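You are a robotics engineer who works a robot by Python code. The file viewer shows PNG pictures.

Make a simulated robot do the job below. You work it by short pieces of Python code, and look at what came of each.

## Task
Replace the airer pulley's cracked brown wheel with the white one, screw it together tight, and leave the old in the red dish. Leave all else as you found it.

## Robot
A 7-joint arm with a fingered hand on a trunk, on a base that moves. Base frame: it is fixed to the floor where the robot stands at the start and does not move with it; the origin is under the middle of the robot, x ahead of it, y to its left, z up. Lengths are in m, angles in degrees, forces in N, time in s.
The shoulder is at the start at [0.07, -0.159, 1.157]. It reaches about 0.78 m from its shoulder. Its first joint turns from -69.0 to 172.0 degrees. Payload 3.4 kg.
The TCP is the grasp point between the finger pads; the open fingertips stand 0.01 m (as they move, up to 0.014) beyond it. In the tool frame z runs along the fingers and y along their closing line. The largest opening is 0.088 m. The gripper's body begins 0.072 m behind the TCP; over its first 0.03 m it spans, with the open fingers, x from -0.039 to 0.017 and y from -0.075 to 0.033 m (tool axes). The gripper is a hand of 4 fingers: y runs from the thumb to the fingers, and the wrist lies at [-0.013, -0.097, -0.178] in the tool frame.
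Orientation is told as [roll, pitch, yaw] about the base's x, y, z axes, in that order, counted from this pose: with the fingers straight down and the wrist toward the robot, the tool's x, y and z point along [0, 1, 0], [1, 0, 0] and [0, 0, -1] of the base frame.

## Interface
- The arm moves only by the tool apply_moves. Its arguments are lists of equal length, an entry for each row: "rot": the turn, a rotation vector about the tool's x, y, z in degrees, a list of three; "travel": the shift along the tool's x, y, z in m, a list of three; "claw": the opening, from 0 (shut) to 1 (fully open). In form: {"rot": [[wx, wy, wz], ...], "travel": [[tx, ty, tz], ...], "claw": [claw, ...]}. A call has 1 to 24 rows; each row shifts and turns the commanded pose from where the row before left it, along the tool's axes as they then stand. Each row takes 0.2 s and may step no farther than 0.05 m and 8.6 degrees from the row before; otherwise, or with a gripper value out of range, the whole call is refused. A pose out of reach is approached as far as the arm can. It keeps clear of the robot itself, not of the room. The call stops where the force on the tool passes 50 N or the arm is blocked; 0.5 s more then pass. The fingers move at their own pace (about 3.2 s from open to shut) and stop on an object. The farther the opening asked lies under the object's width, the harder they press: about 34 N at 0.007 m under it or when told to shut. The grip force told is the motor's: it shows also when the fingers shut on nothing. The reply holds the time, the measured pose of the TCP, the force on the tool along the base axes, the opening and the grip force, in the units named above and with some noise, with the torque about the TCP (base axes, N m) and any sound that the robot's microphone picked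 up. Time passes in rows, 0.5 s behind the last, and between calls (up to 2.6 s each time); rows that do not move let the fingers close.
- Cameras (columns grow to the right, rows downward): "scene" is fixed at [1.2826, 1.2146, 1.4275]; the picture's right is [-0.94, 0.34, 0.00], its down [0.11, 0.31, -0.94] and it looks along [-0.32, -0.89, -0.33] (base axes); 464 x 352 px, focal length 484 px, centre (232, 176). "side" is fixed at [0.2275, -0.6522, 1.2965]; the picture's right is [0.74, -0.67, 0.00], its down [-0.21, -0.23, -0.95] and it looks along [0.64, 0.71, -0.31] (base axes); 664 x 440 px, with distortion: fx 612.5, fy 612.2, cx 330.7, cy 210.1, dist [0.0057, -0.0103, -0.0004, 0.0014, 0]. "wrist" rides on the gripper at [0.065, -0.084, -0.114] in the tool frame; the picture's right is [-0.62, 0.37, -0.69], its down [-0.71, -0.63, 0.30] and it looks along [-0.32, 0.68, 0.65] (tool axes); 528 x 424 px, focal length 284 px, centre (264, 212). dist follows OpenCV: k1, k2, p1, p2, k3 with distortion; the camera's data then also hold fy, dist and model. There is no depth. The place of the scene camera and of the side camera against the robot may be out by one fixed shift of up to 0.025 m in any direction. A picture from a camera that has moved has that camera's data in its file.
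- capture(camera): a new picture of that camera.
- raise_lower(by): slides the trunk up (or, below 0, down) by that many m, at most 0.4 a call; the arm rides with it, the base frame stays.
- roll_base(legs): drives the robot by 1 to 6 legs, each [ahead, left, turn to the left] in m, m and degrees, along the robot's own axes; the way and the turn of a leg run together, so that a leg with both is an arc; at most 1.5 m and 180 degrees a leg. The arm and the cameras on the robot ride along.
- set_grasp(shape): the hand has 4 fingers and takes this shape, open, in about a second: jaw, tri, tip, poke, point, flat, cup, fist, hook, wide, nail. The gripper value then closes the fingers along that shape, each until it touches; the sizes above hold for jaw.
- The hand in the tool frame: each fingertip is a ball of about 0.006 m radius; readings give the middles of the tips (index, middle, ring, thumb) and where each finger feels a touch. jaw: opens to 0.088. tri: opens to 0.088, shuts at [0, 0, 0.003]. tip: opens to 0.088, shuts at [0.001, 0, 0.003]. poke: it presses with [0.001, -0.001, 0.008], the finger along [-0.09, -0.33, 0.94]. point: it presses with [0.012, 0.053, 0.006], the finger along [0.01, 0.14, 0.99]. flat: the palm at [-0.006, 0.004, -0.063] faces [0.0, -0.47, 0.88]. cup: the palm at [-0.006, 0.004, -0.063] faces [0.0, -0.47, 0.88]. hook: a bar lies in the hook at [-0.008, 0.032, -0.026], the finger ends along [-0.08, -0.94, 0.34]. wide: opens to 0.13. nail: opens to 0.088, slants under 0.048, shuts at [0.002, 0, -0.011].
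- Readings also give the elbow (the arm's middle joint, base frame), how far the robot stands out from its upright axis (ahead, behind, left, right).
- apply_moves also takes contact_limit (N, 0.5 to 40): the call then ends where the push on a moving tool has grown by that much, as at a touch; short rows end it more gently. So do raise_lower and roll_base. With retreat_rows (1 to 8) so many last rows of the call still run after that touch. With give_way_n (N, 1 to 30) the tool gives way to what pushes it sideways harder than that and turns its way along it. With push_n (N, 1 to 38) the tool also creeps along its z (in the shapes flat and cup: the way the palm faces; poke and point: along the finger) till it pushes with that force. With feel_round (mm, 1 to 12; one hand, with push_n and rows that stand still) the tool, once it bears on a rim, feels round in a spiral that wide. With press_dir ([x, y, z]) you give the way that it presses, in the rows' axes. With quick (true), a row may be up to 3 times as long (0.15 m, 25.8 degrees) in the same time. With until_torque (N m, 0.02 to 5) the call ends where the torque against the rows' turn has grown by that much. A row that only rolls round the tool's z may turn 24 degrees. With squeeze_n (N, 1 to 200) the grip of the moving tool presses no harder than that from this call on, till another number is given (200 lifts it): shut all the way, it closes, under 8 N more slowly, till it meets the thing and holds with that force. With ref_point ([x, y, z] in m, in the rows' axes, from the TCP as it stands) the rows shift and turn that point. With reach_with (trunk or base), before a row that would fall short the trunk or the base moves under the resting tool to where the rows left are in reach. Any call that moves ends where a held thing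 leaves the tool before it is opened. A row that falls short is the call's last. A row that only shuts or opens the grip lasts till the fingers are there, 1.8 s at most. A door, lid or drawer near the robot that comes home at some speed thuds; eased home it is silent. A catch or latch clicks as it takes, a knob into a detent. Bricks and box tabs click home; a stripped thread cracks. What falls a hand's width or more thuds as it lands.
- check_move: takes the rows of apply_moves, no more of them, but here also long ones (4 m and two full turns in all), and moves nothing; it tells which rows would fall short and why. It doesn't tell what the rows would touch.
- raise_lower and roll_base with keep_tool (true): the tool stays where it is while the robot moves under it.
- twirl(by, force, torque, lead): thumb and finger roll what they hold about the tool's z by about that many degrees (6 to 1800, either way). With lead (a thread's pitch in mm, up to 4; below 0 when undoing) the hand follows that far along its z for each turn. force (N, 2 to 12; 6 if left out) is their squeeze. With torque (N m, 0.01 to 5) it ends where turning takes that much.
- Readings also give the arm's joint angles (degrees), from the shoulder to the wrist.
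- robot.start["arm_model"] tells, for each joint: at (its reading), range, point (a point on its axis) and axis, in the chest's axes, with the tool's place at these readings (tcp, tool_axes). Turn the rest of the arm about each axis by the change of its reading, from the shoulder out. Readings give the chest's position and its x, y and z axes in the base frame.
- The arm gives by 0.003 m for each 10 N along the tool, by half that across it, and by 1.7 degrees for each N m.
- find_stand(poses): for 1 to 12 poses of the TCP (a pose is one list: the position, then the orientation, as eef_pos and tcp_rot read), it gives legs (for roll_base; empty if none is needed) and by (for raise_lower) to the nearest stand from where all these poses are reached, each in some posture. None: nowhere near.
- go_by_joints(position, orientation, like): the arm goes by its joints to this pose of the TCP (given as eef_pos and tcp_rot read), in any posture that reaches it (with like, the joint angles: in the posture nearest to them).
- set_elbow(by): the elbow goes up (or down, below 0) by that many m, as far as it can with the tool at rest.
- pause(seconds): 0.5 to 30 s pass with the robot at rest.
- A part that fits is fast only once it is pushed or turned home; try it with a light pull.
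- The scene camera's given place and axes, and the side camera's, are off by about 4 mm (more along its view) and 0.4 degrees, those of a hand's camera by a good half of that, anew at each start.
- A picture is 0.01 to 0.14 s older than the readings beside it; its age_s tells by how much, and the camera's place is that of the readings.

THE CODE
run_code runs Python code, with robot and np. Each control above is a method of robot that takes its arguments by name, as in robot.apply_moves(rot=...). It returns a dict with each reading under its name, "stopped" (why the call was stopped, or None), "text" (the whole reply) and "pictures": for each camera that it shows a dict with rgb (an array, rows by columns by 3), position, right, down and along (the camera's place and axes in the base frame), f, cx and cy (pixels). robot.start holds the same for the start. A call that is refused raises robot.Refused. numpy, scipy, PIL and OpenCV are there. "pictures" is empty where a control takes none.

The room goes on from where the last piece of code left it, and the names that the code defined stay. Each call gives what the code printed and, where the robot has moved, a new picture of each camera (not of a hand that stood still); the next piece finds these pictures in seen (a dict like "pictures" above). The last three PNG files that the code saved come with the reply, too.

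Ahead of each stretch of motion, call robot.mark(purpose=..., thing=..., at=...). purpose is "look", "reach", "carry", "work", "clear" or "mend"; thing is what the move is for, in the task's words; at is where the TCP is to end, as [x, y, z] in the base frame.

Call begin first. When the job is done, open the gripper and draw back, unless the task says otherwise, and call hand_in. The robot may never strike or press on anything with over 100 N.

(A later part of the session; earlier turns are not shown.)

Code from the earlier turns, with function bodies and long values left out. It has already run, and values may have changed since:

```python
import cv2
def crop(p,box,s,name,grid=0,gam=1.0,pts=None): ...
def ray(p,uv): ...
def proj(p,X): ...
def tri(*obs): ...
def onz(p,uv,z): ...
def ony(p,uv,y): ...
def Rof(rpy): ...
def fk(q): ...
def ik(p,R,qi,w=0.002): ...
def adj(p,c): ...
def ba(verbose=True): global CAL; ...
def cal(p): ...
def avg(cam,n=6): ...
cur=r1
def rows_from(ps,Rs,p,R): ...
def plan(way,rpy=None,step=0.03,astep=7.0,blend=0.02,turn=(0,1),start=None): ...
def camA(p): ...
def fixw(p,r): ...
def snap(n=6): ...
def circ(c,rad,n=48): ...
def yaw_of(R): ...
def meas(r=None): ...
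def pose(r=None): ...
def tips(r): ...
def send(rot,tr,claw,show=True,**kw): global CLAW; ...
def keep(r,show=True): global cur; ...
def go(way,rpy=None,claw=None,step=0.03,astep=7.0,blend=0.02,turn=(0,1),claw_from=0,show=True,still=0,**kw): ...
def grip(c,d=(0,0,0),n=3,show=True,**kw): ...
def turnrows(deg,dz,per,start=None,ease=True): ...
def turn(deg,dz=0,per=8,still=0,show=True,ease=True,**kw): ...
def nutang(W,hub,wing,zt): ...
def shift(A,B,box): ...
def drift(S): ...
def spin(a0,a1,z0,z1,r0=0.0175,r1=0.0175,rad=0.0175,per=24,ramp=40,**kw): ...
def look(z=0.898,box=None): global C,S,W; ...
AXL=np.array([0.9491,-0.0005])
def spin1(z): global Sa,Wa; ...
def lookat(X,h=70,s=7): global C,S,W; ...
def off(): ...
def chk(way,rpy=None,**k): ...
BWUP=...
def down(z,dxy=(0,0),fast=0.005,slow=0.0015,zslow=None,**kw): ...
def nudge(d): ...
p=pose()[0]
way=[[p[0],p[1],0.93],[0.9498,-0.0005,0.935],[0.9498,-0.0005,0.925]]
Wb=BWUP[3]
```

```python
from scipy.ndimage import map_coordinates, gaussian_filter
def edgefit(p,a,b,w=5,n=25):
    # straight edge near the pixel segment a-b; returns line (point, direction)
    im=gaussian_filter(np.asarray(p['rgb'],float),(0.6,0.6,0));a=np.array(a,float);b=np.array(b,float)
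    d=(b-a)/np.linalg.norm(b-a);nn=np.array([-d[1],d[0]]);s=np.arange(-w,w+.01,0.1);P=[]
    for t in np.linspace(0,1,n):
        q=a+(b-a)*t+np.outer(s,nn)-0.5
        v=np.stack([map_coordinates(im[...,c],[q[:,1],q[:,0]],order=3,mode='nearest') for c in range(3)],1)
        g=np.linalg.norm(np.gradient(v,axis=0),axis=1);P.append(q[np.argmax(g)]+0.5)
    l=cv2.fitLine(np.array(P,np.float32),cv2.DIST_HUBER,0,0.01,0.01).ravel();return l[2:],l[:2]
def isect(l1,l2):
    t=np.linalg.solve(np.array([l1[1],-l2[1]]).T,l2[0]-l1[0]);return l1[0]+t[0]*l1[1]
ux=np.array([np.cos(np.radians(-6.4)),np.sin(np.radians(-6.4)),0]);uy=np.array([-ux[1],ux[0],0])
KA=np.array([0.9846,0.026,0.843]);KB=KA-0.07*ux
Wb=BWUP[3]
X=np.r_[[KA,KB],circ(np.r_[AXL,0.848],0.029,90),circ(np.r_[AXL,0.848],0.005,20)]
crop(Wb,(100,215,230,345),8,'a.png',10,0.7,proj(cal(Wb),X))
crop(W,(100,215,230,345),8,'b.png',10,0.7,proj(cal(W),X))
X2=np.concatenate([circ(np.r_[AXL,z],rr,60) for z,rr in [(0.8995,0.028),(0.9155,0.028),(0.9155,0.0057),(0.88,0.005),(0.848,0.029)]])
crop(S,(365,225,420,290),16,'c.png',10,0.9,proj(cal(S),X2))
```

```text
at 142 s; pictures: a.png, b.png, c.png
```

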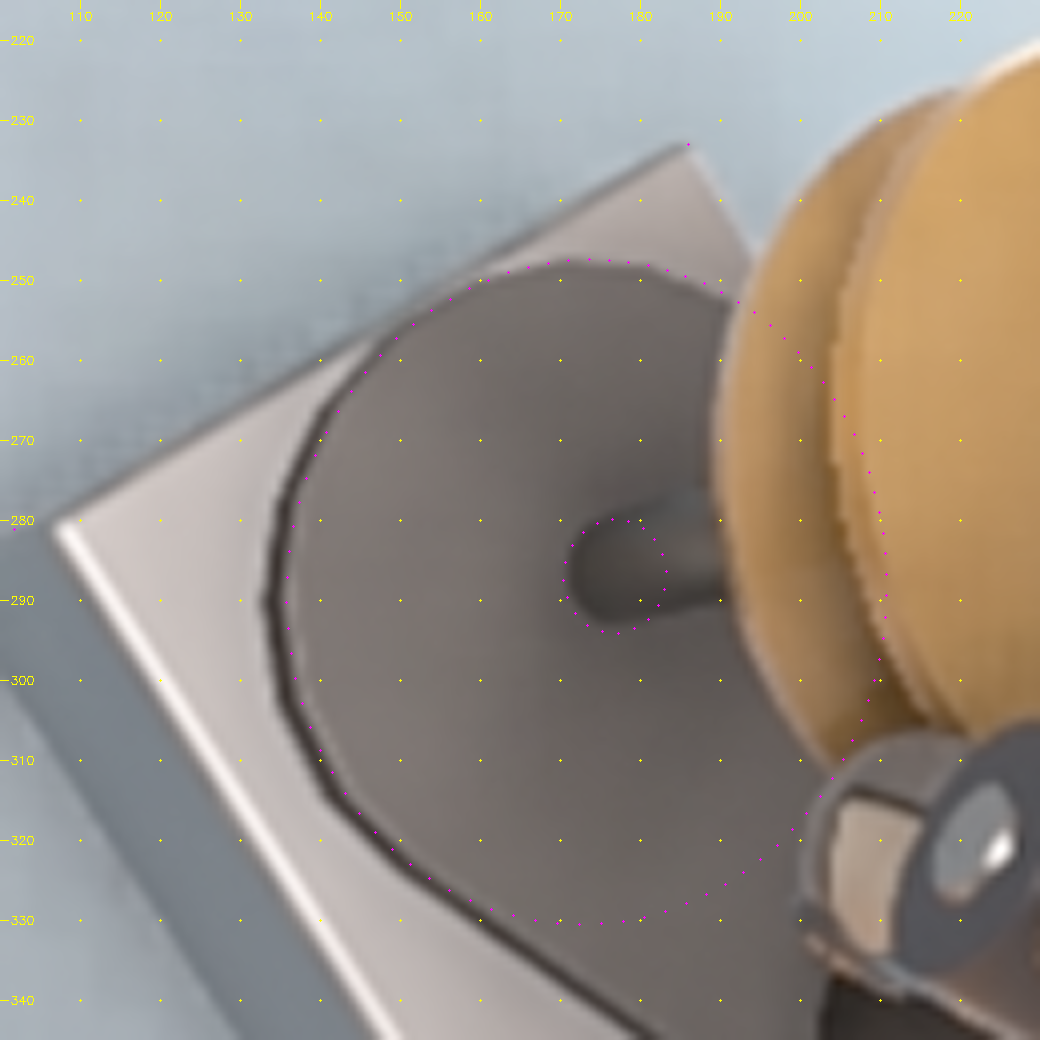

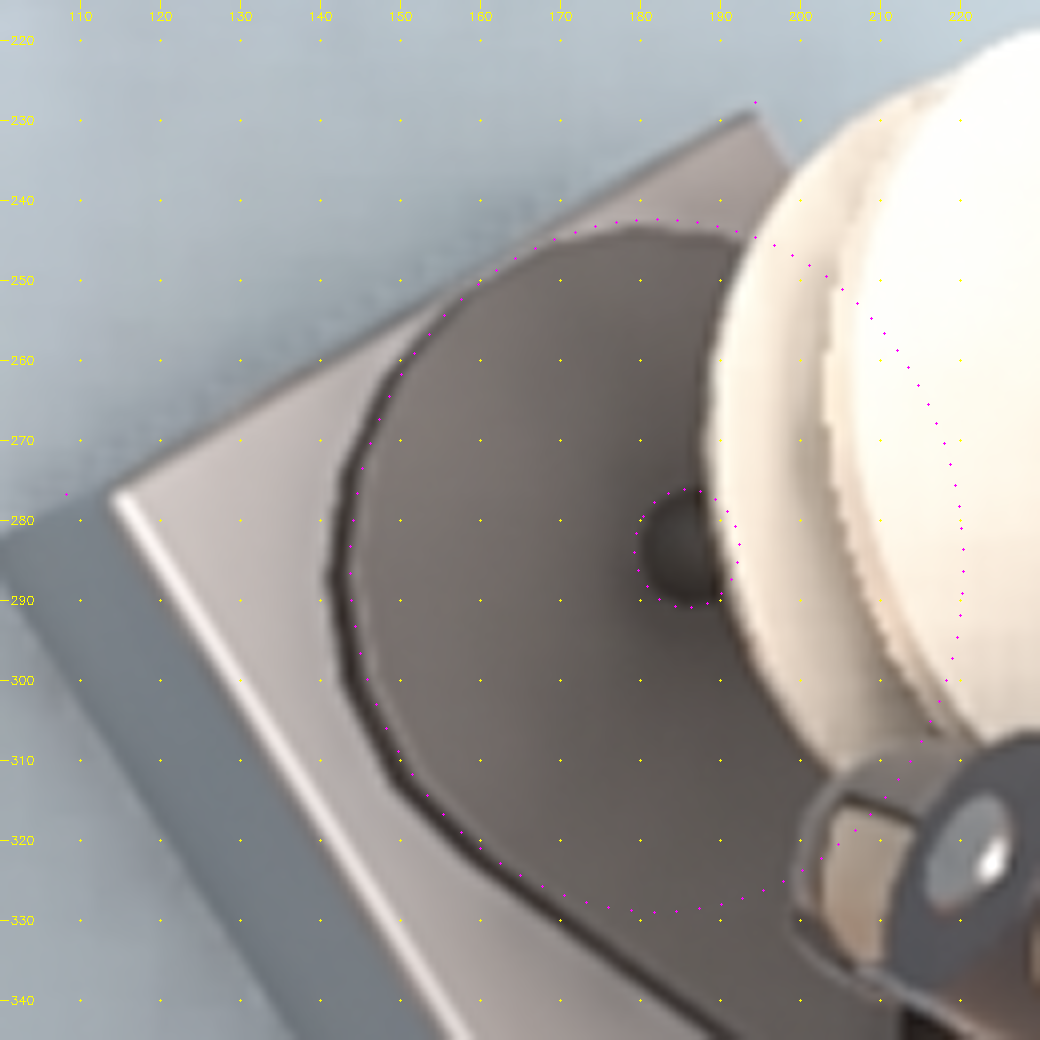

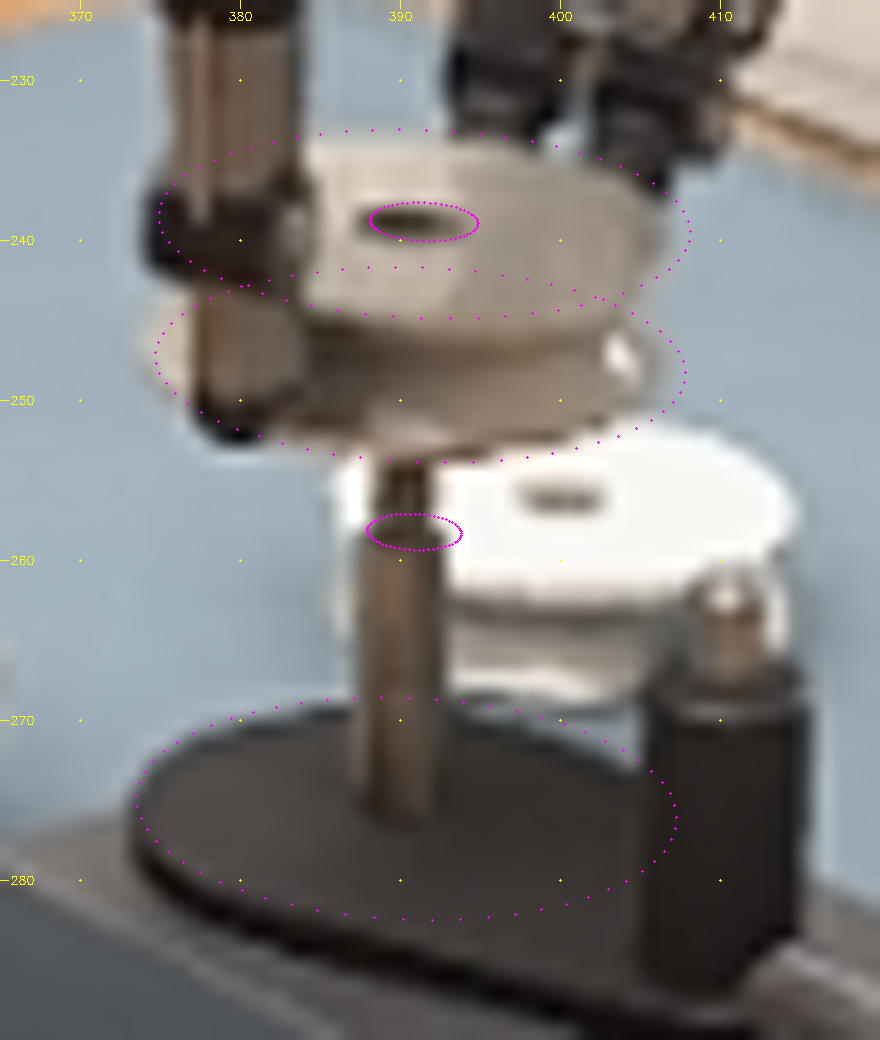

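```python
down(0.8965,(0.0006,-0.0009),fast=0.001,slow=0.001,contact_limit=3)
lookat([0.9493,-0.0005,0.895],85,6);print(off(),cur['elbow'])
crop(W,(215,235,285,300),14,'a.png',10,0.8)
```

```text
t: 143.9 | eef_pos: [0.9484, -0.0015, 0.9071] | tcp_rot: [0.1, -0.1, 12.0] | wrist_force: [1.4, 1.3, -1.2] | torque: [-0.01, 0.0, -0.03] | finger_gap: 0.0486 | gripper_force: 9.4 | fingertips: [[0.0075, 0.0293, 0.0031], [-0.0075, 0.0293, 0.0039], [-0.0212, -0.0024, -0.0546], [0.0001, -0.0326, 0.0027]] | touch: [[0.0066, 0.0249, 0.0035], [-0.006, 0.0244, 0.0039], -, [0.0025, -0.029, 0.0027]] | joint angles: [143.0, 105.6, 28.8, 126.1, -116.8, -54.4, 19.2] | joints allow a turn about the tool's z of: [140.0, -190.0] | chest position: [0.5319, 0.2869, 1.1589] | stopped in row 8: the force on the tool changed by as much as was asked; the commanded pose now lies on the row's line, as far along as the tool got
   cmd [ 0.9501 -0.0021  0.9071] [ 0.  0. 12.] meas-cmd [-1.7  0.6 -0.   0.1 -0.1  0. ]
cam off [-0.0013  0.0002  0.0004]
[-0.0015  0.0004  0.0002] [0.5839, -0.1445, 1.0945]
at 144 s; pictures: scene, wrist, side, b.png, c.png, a.png
```

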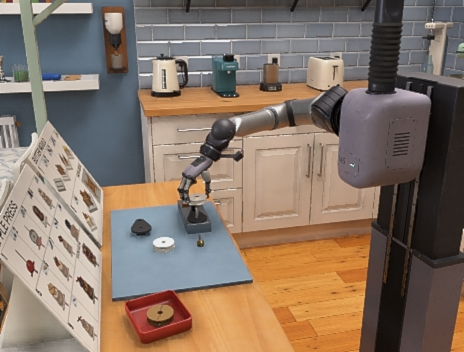

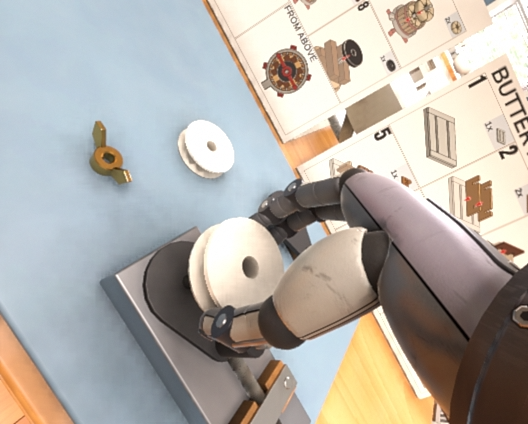

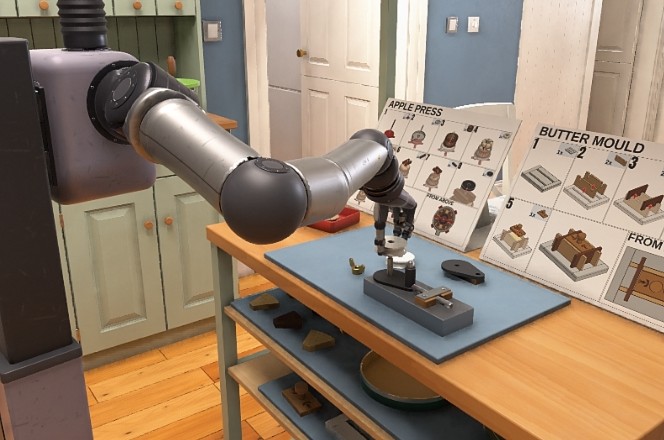

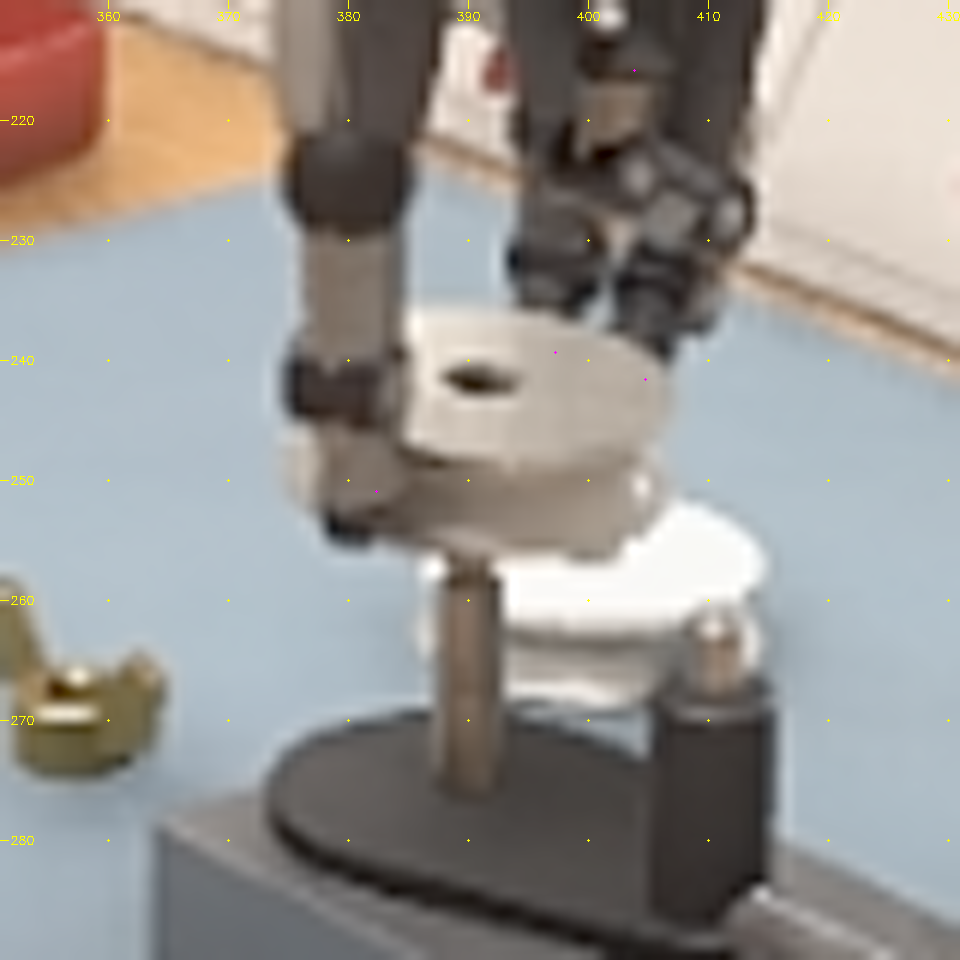

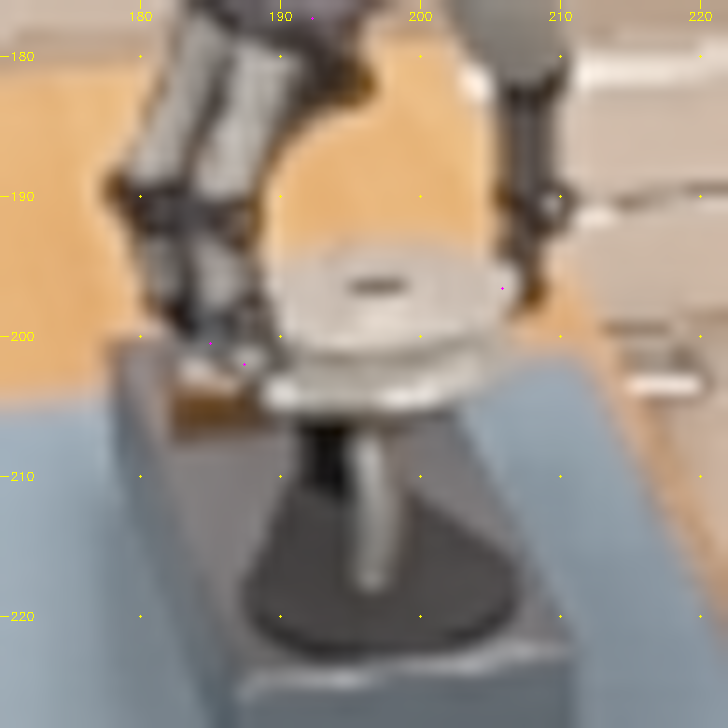

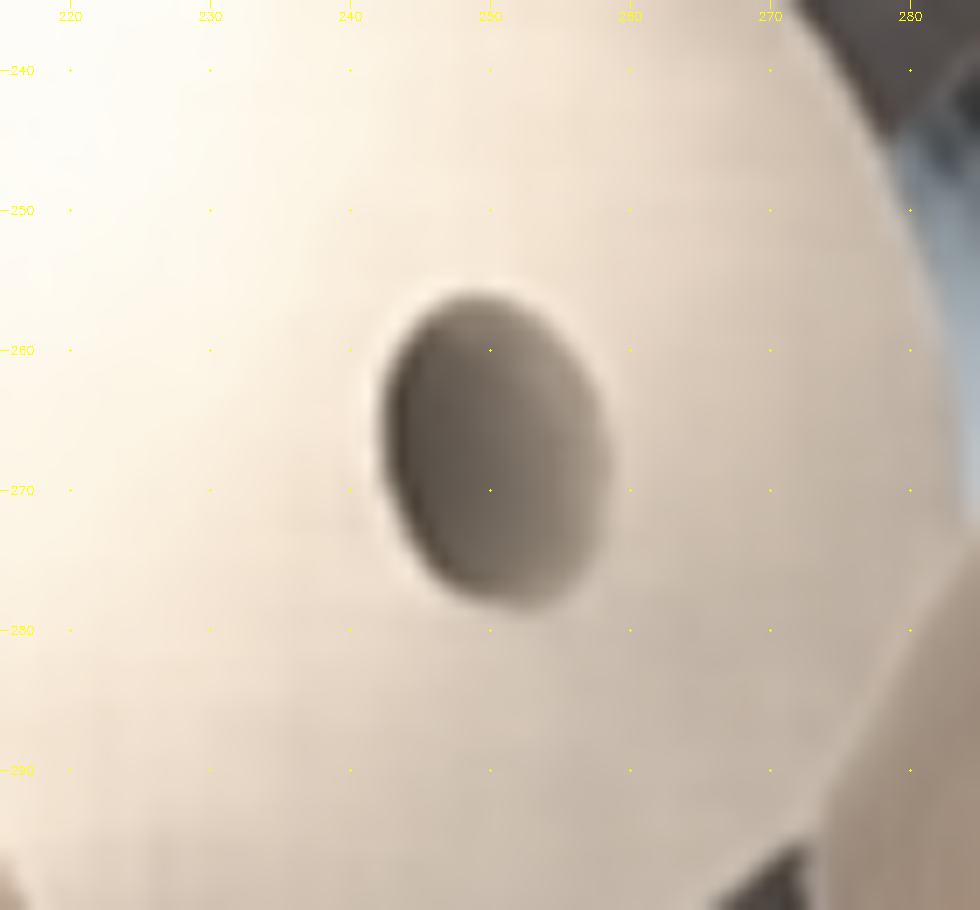

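```python
def force(t=0.6):
    r=robot.pause(seconds=t);r['cmd']=pose();keep(r,False);print('mean F',r['mean force'],'T',r['torque'],r['eef_pos']);return np.array(r['mean force'])
F=force()
d=np.clip(F[:2]*0.0007,-0.0012,0.0012);print(d)
down(0.8965,d,fast=0.001,slow=0.001,contact_limit=4)
F=force()
lookat([0.9493,-0.0005,0.895],85,6);print(off(),cur['elbow'])
crop(W,(185,205,305,325),8,'a.png',10,0.8)
```

```text
mean F [1.5, 1.51, -1.28] T [0.02, -0.01, 0.05] [0.9483, -0.0016, 0.907]
[0.001  0.0011]
t: 147.2 | eef_pos: [0.9492, -0.0017, 0.8974] | tcp_rot: [0.1, -0.1, 12.0] | wrist_force: [-0.3, -0.1, -0.6] | torque: [-0.02, 0.02, -0.01] | finger_gap: 0.0484 | gripper_force: 8.6 | fingertips: [[0.0075, 0.0293, 0.0031], [-0.0075, 0.0293, 0.0039], [-0.0212, -0.0024, -0.0546], [-0.0009, -0.0332, 0.0022]] | touch: [[0.0066, 0.0245, 0.003], [-0.0054, 0.0257, 0.0038], -, [-0.0004, -0.029, 0.0018]] | joint angles: [142.9, 104.4, 26.4, 125.3, -118.2, -52.0, 20.4] | joints allow a turn about the tool's z of: [30.0, -190.0] | chest position: [0.5311, 0.2857, 1.1581]
   cmd [ 0.9511 -0.001   0.8965] [ 0.  0. 12.] meas-cmd [-1.9 -0.7  0.9  0.1 -0.1  0. ]
mean F [0.22, -0.11, -0.67] T [-0.02, -0.01, -0.01] [0.9493, -0.0018, 0.8974]
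cam off [-0.0013 -0.0006 -0.0014]
[-0.0016 -0.0007 -0.0002] [0.5864, -0.1432, 1.0953]
at 148 s; pictures: scene, wrist, side, b.png, c.png, a.png
```

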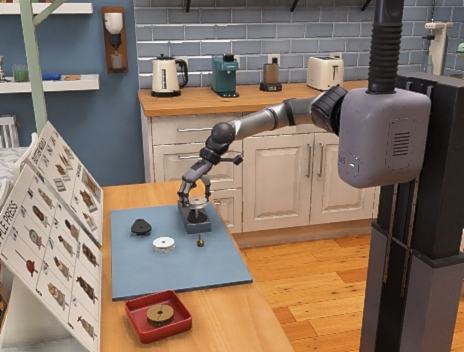

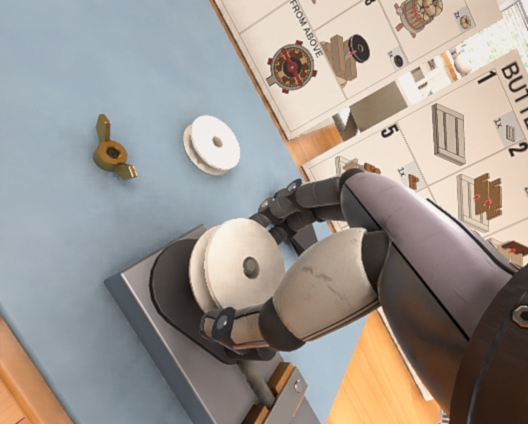

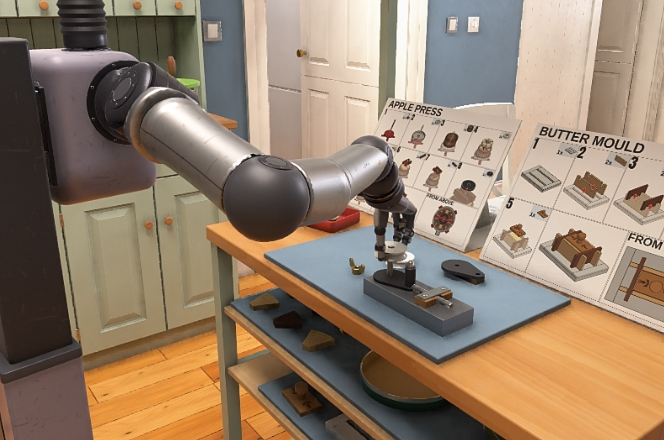

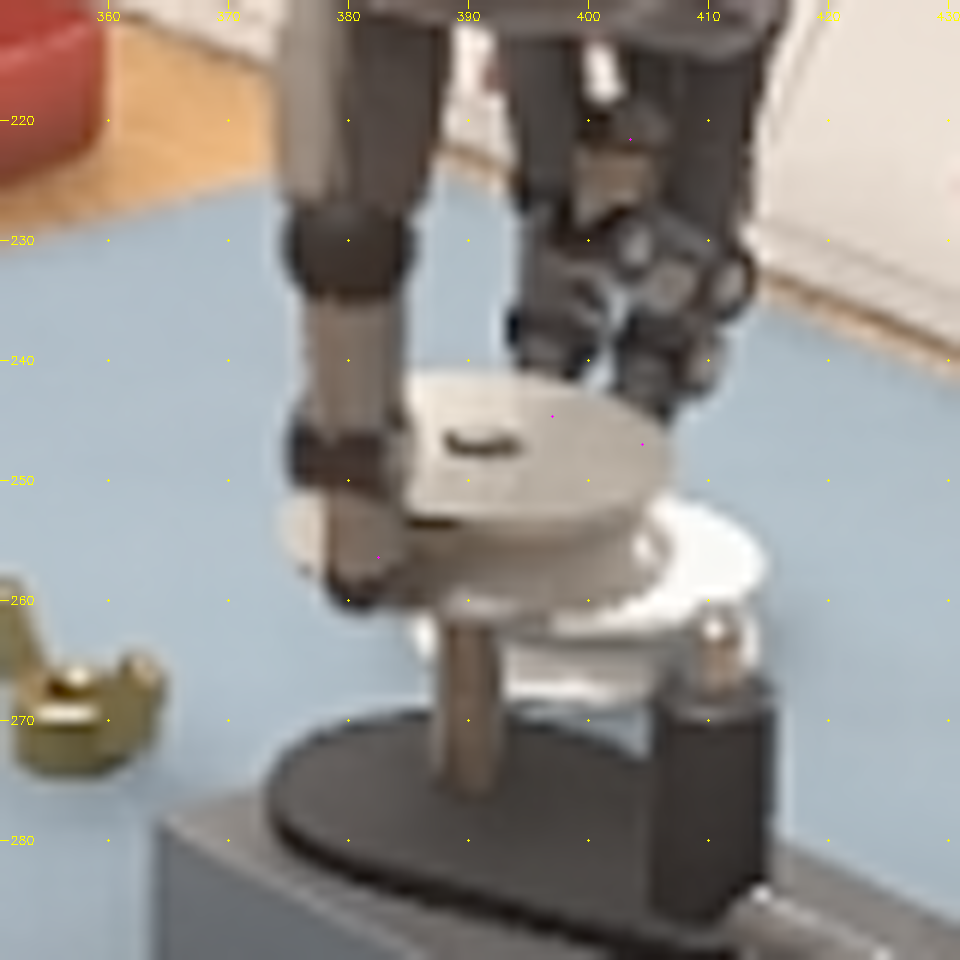

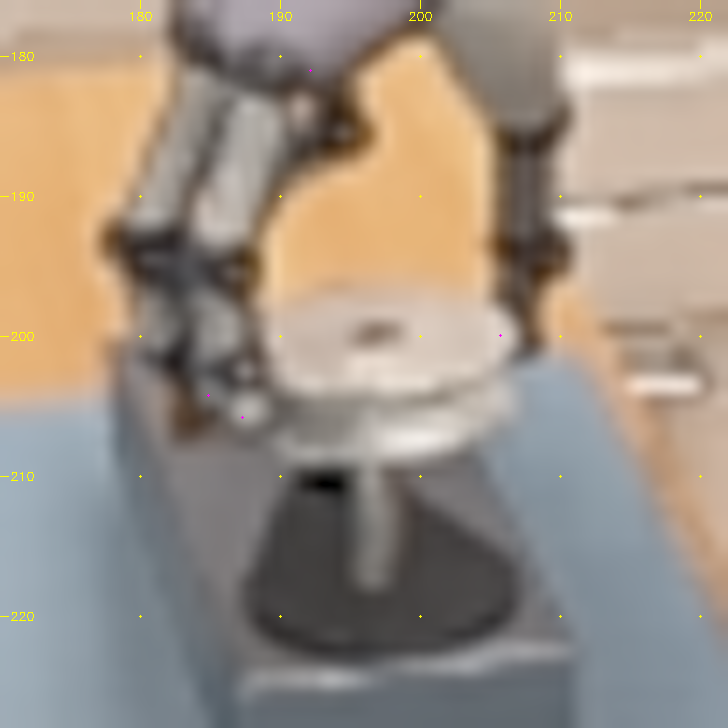

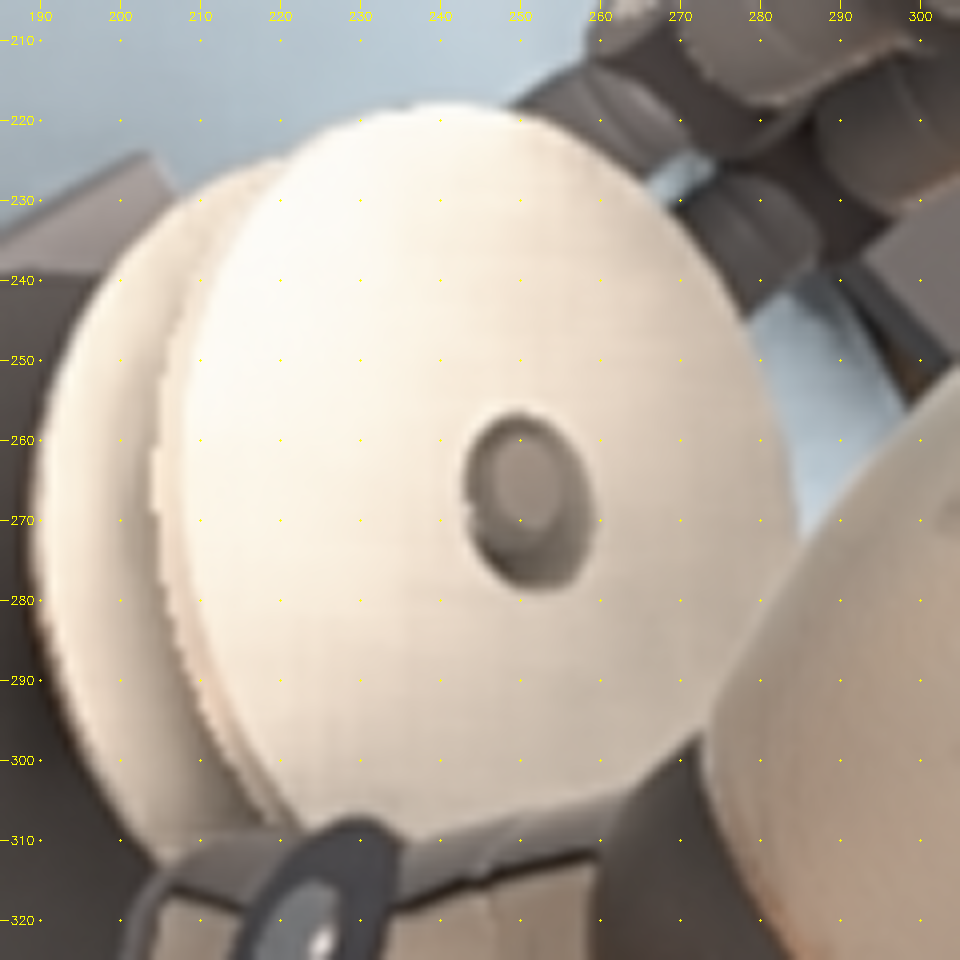

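```python
d=onz(cal(W),(250.9,265.4),0.9005)-onz(cal(W),(251.1,267.7),0.9005);print(d)
nudge([-0.0013,-0.0005,0])
down(0.856,d[:2]*0.85,fast=0.0025,slow=0.0015,zslow=0.866,contact_limit=4)
F=force()
lookat([0.9493,-0.0005,0.875],85,6);print(off(),cur['elbow'])
crop(W,(165,190,335,340),7,'a.png',10,0.8)
```

```text
[0.0008 0.0009 0.    ]
t: 152.5 | eef_pos: [0.9505, 0.0005, 0.8587] | tcp_rot: [0.1, -0.2, 12.0] | wrist_force: [0.4, 0.9, 0.2] | torque: [0.02, -0.01, 0.0] | finger_gap: 0.0483 | gripper_force: 8.6 | fingertips: [[0.007, 0.0278, 0.003], [-0.0072, 0.0279, 0.0025], [-0.0212, -0.0024, -0.0546], [-0.0002, -0.0337, 0.0014]] | touch: [[0.0073, 0.0249, 0.0028], [-0.0061, 0.025, 0.0032], -, [0.0014, -0.03, 0.0015]] | joint angles: [143.2, 100.8, 17.3, 122.4, -123.5, -43.4, 25.1] | joints allow a turn about the tool's z of: [30.0, -190.0] | chest position: [0.5305, 0.2866, 1.1572] | stopped in row 19: the force on the tool changed by as much as was asked; the commanded pose now lies on the row's line, as far along as the tool got
   cmd [ 0.9505 -0.0007  0.8587] [ 0.  0. 12.] meas-cmd [-0.   1.2 -0.   0.1 -0.2  0. ]
mean F [-0.02, -0.17, 0.11] T [-0.02, -0.05, -0.01] [0.9505, 0.0005, 0.8587]
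cam off [ 0.0002  0.0001 -0.0009]
[ 0.0001  0.0007 -0.0005] [0.5962, -0.1461, 1.1032]
at 153 s; pictures: scene, wrist, side, b.png, c.png, a.png
```

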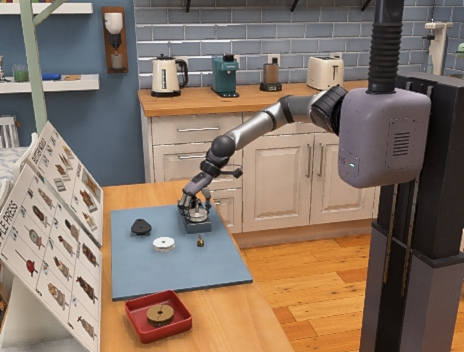

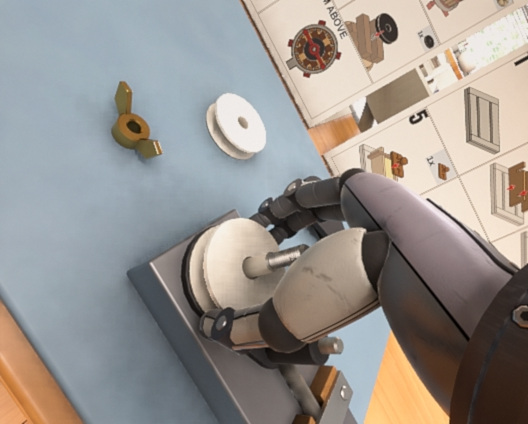

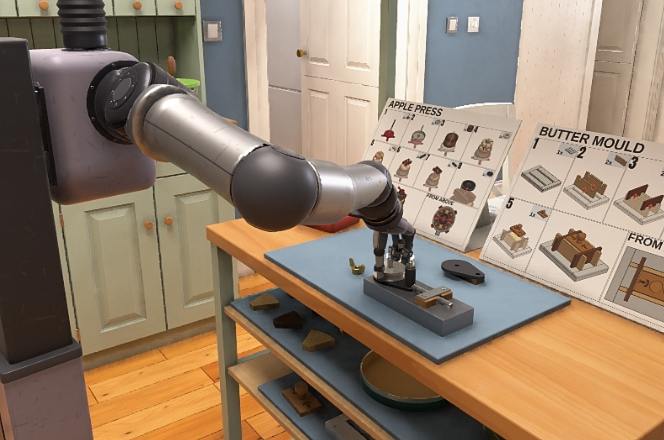

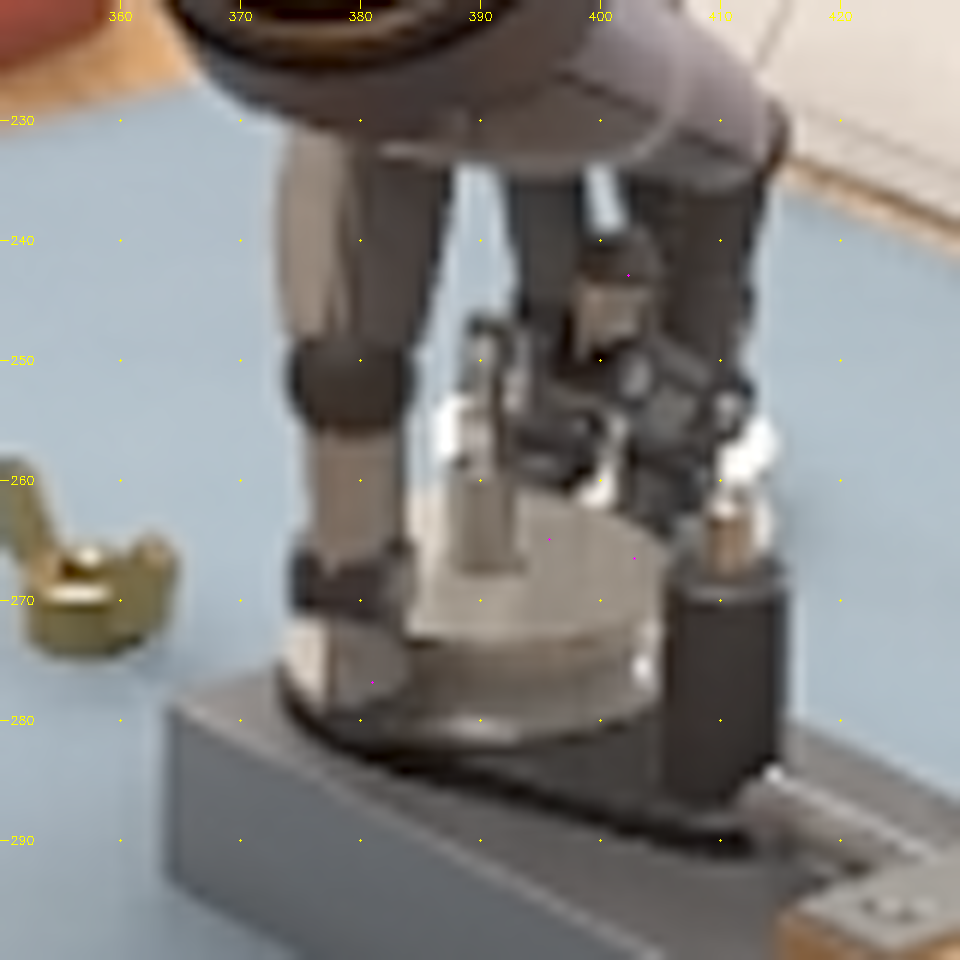

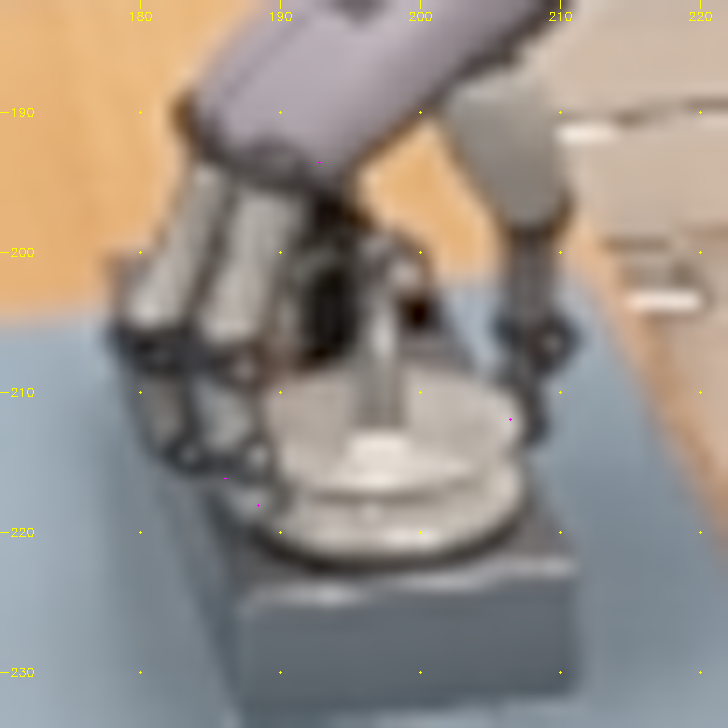

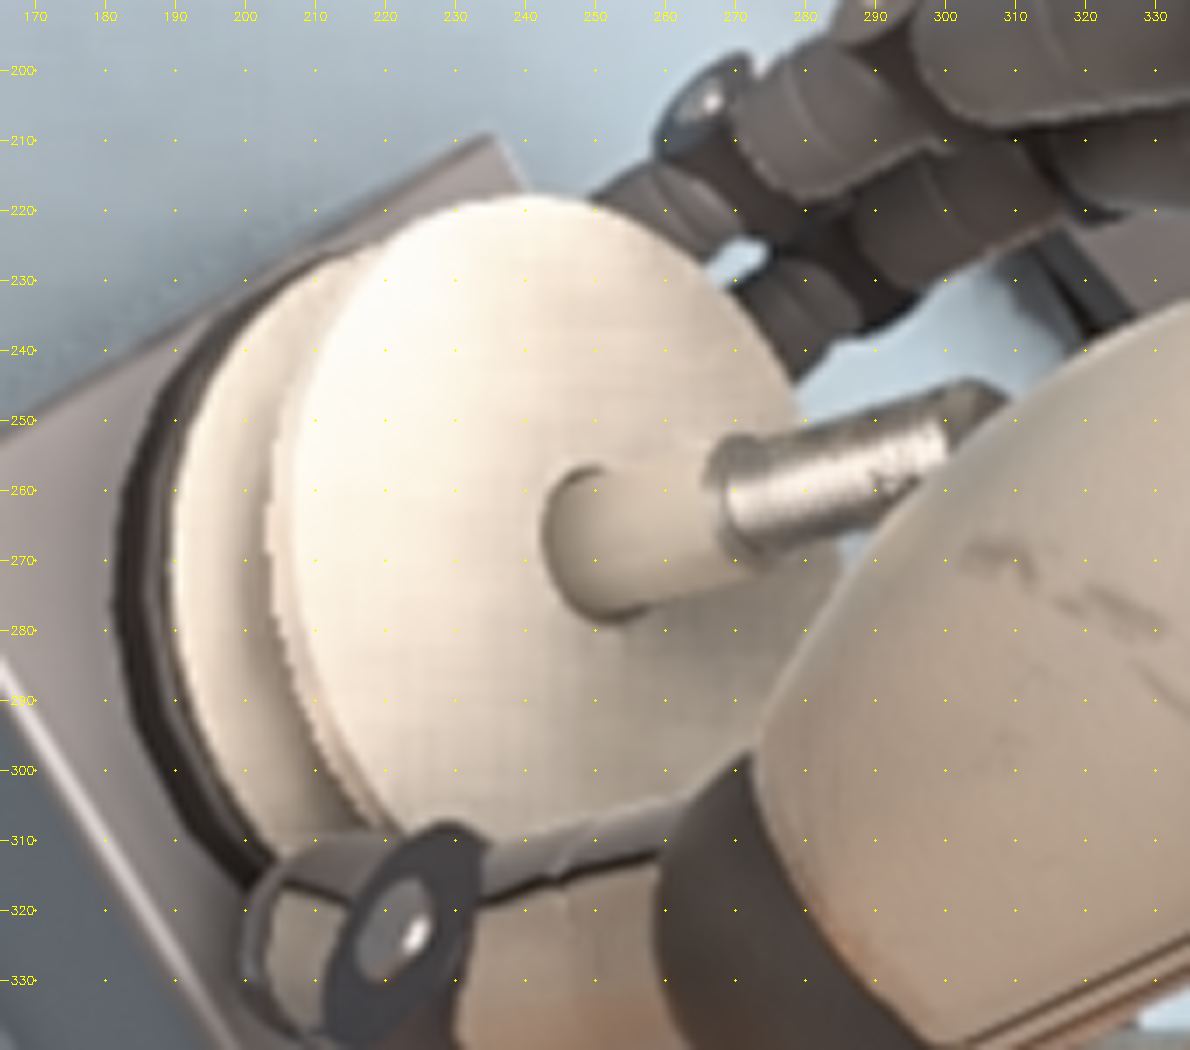

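```python
nudge([0,0.0003,0.0006])
robot.mark(purpose="clear",thing="white wheel",at=[0.95,0,0.92])
grip(0.8,n=1,show=False)
p=pose()[0]
way=[[p[0],p[1],0.935],[1.065,0.078,0.925],[1.065,0.078,0.845]]
if chk(way,step=0.026,blend=0.03):
    robot.mark(purpose="reach",thing="upper wheel",at=[1.065,0.078,0.824])
    go(way,step=0.026,blend=0.03)
    lookat(pose()[0]-[0,0,0.02],85,6);print(off(),cur['elbow'])
    X=np.concatenate([circ([1.0645,0.078,z],rr,90) for z,rr in [(0.828,0.028),(0.812,0.028),(0.828,0.0057)]])
    crop(W,(145,205,315,375),6,'a.png',10,1.0,proj(cal(W),np.r_[X,tips(cur)]))
```

```text
14 every row is in reach
t: 158.4 | eef_pos: [1.0657, 0.0781, 0.8444] | tcp_rot: [0.1, -0.1, 12.0] | wrist_force: [-0.4, 0.0, -0.2] | torque: [0.0, 0.01, -0.01] | finger_gap: 0.0697 | gripper_force: 0.1 | fingertips: [[0.0082, 0.0406, 0.0035], [-0.007, 0.0415, 0.0035], [-0.0213, -0.006, -0.0464], [0.0004, -0.0422, 0.0015]] | joint angles: [110.6, 53.4, 36.6, 102.3, -128.0, -25.1, 65.0] | joints allow a turn about the tool's z of: [170.0, -10.0] | chest position: [0.5302, 0.2857, 1.1582]
   cmd [1.065 0.078 0.845] [ 0.  0. 12.] meas-cmd [ 0.7  0.1 -0.6  0.1 -0.1  0. ]
cam off [-0.0004 -0.0015 -0.0007]
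[ 0.0001 -0.0007 -0.0006] [0.7774, -0.0853, 1.2002]
at 158 s; pictures: scene, wrist, side, b.png, c.png, a.png
```

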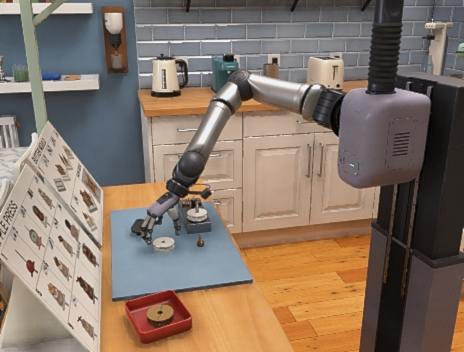

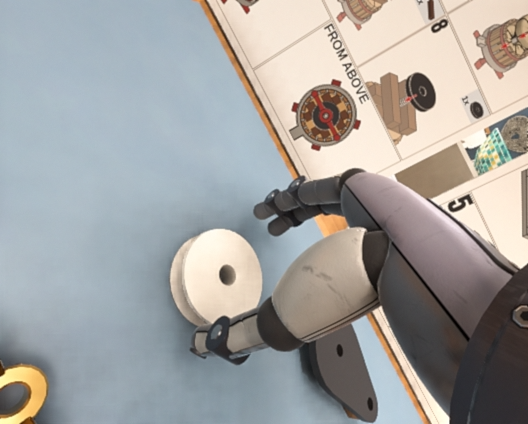

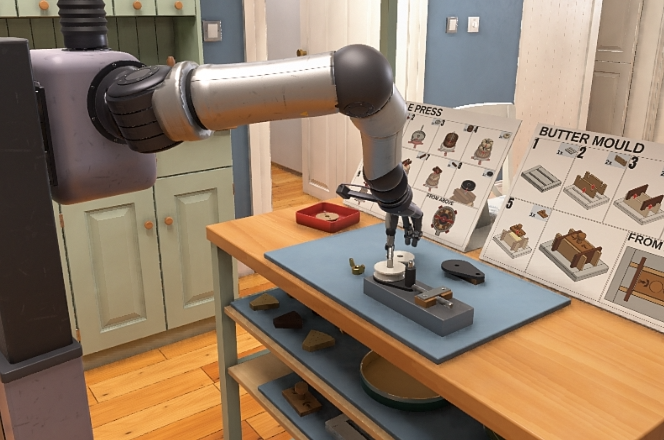

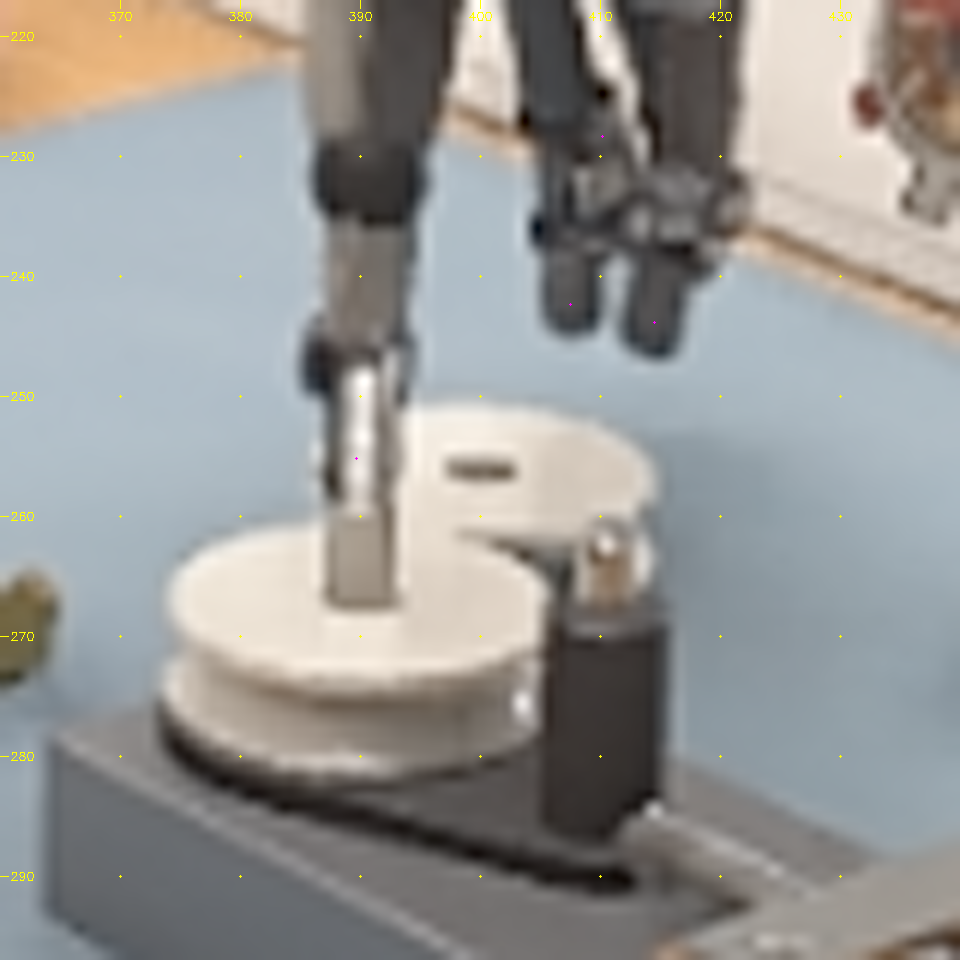

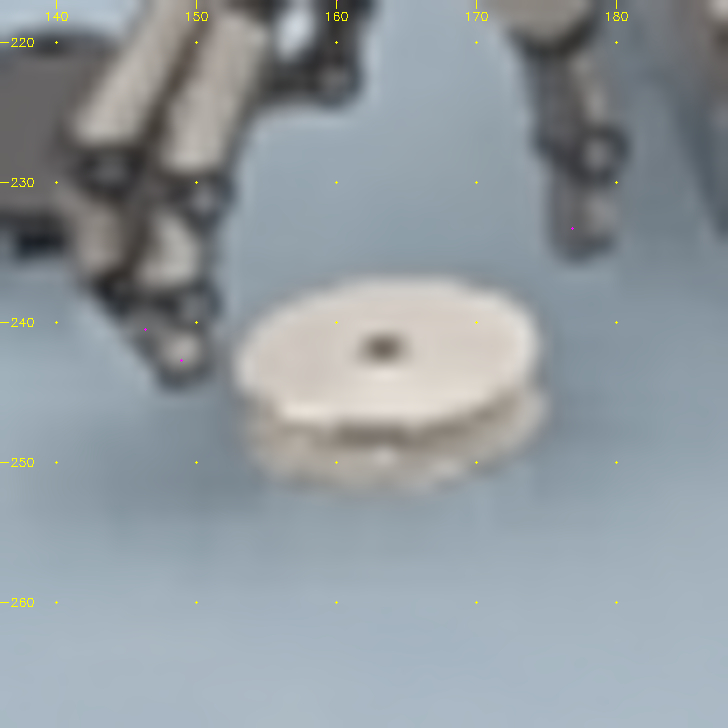

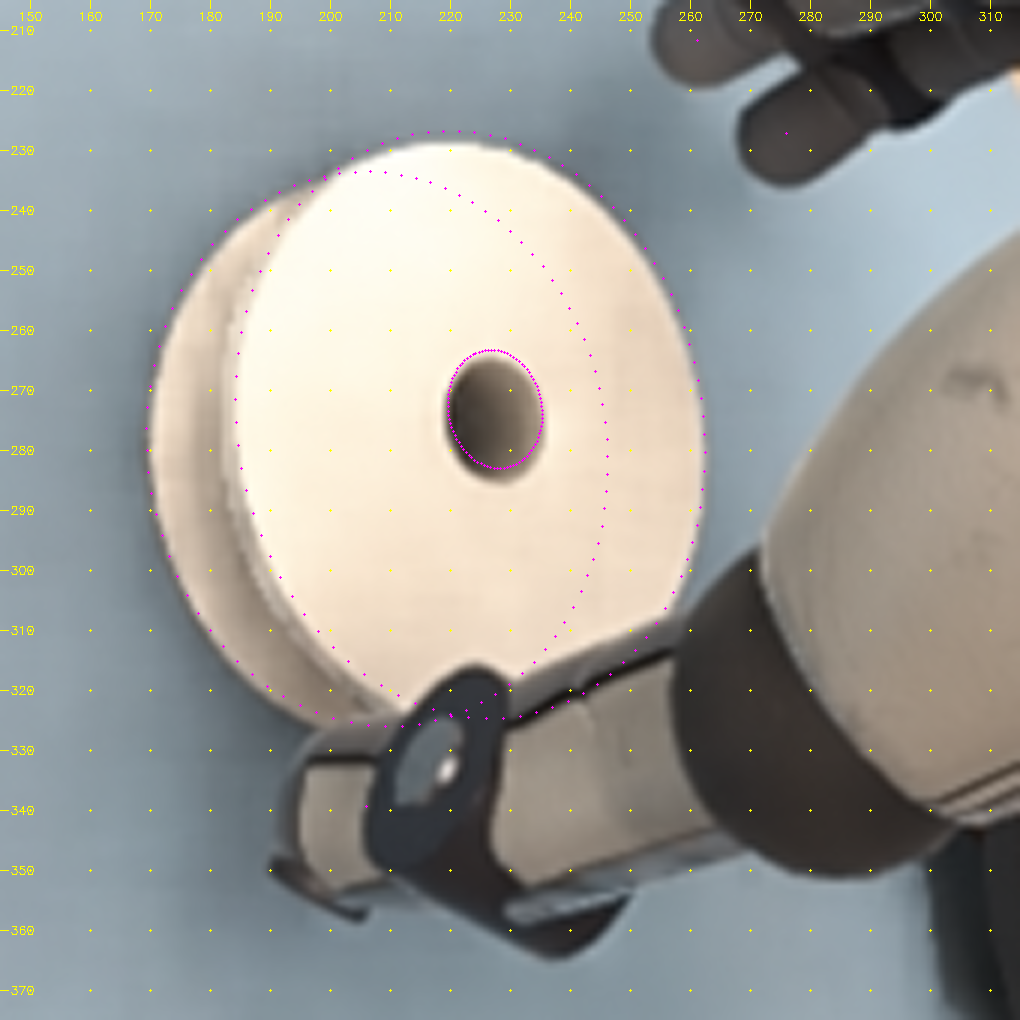

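```python
c=onz(cal(W),(227.4,274.8),0.828);print(c)
nudge([0,0,-0.0003])
R=pose()[1];t=c[:2]+0.0006*R[:2,1]
r=go([[t[0],t[1],0.836],[t[0],t[1],0.8241]],claw=0.74,step=0.006,blend=0.005,show=False)
r=grip(0,n=4,squeeze_n=9)
if 0.046<r['finger_gap']<0.054:
    way=[[t[0],t[1],0.935],[0.9503,-0.0002,0.942],[0.9503,-0.0002,0.917]]
    if chk(way,step=0.022,blend=0.05):
        robot.mark(purpose="carry",thing="upper wheel",at=[0.95,-0.0003,0.876])
        go(way,step=0.022,blend=0.05)
        lookat([0.9493,-0.0005,0.90],85,6);print(off(),cur['elbow'])
        z=pose()[0][2]
        X=np.r_[[KA],circ(np.r_[AXL,0.848],0.029,90),circ(np.r_[AXL,0.864],0.028,90),circ(np.r_[AXL,z+0.004],0.0057,40)]
        crop(W,(130,205,295,345),7,'a.png',10,0.9,proj(cal(W),X))
        X2=np.concatenate([circ(np.r_[AXL,zz],rr,60) for zz,rr in [(z-0.012,0.028),(z+0.004,0.028),(z+0.004,0.0057),(0.88,0.005),(0.864,0.028)]])
        crop(S,(365,222,420,287),16,'b.png',10,0.9,proj(cal(S),X2)-[0.7,0])
```

```text
[1.0637 0.0774 0.828 ]
t: 161.7 | eef_pos: [1.063, 0.0779, 0.824] | tcp_rot: [0.1, -0.1, 12.0] | wrist_force: [-0.7, 0.2, -0.2] | mean force: [0.14, 0.08, -0.03] | torque: [0.01, -0.01, 0.02] | finger_gap: 0.0492 | gripper_force: 9.3 | fingertips: [[0.0068, 0.0276, 0.0035], [-0.0078, 0.0269, 0.0028], [-0.0213, -0.0058, -0.052], [-0.0003, -0.034, 0.0029]] | touch: [[0.0055, 0.0245, 0.0023], [-0.007, 0.0235, 0.0025], -, [-0.0003, -0.0297, 0.0023]] | joint angles: [105.9, 53.3, 38.7, 100.8, -132.9, -24.5, 68.2] | joints allow a turn about the tool's z of: [180.0, -120.0] | chest position: [0.5303, 0.2856, 1.1581]
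   cmd [1.0642 0.0775 0.8241] [ 0.  0. 12.] meas-cmd [-1.2  0.4 -0.1  0.1 -0.1  0. ]
16 every row is in reach
t: 165.4 | eef_pos: [0.9481, -0.0011, 0.9186] | tcp_rot: [0.1, -0.2, 12.0] | wrist_force: [0.7, -0.4, -0.6] | torque: [0.03, 0.0, -0.04] | finger_gap: 0.0494 | gripper_force: 9.2 | fingertips: [[0.0068, 0.0276, 0.0035], [-0.0078, 0.0269, 0.0028], [-0.0211, -0.0032, -0.0546], [-0.0003, -0.034, 0.0029]] | touch: [[0.0055, 0.0237, 0.0032], [-0.0072, 0.0248, 0.0025], -, [0.0006, -0.0297, 0.0029]] | joint angles: [146.3, 106.8, 28.2, 126.6, -116.1, -57.4, 18.5] | joints allow a turn about the tool's z of: [30.0, -190.0] | chest position: [0.5315, 0.2852, 1.1576]
   cmd [ 0.9503 -0.0002  0.917 ] [ 0.  0. 12.] meas-cmd [-2.2 -0.9  1.6  0.1 -0.2  0. ]
cam off [-0.0018 -0.0012  0.0006]
[-0.002  -0.0011  0.0011] [0.5846, -0.1394, 1.0902]
at 165 s; pictures: scene, wrist, side, c.png, a.png, b.png
```

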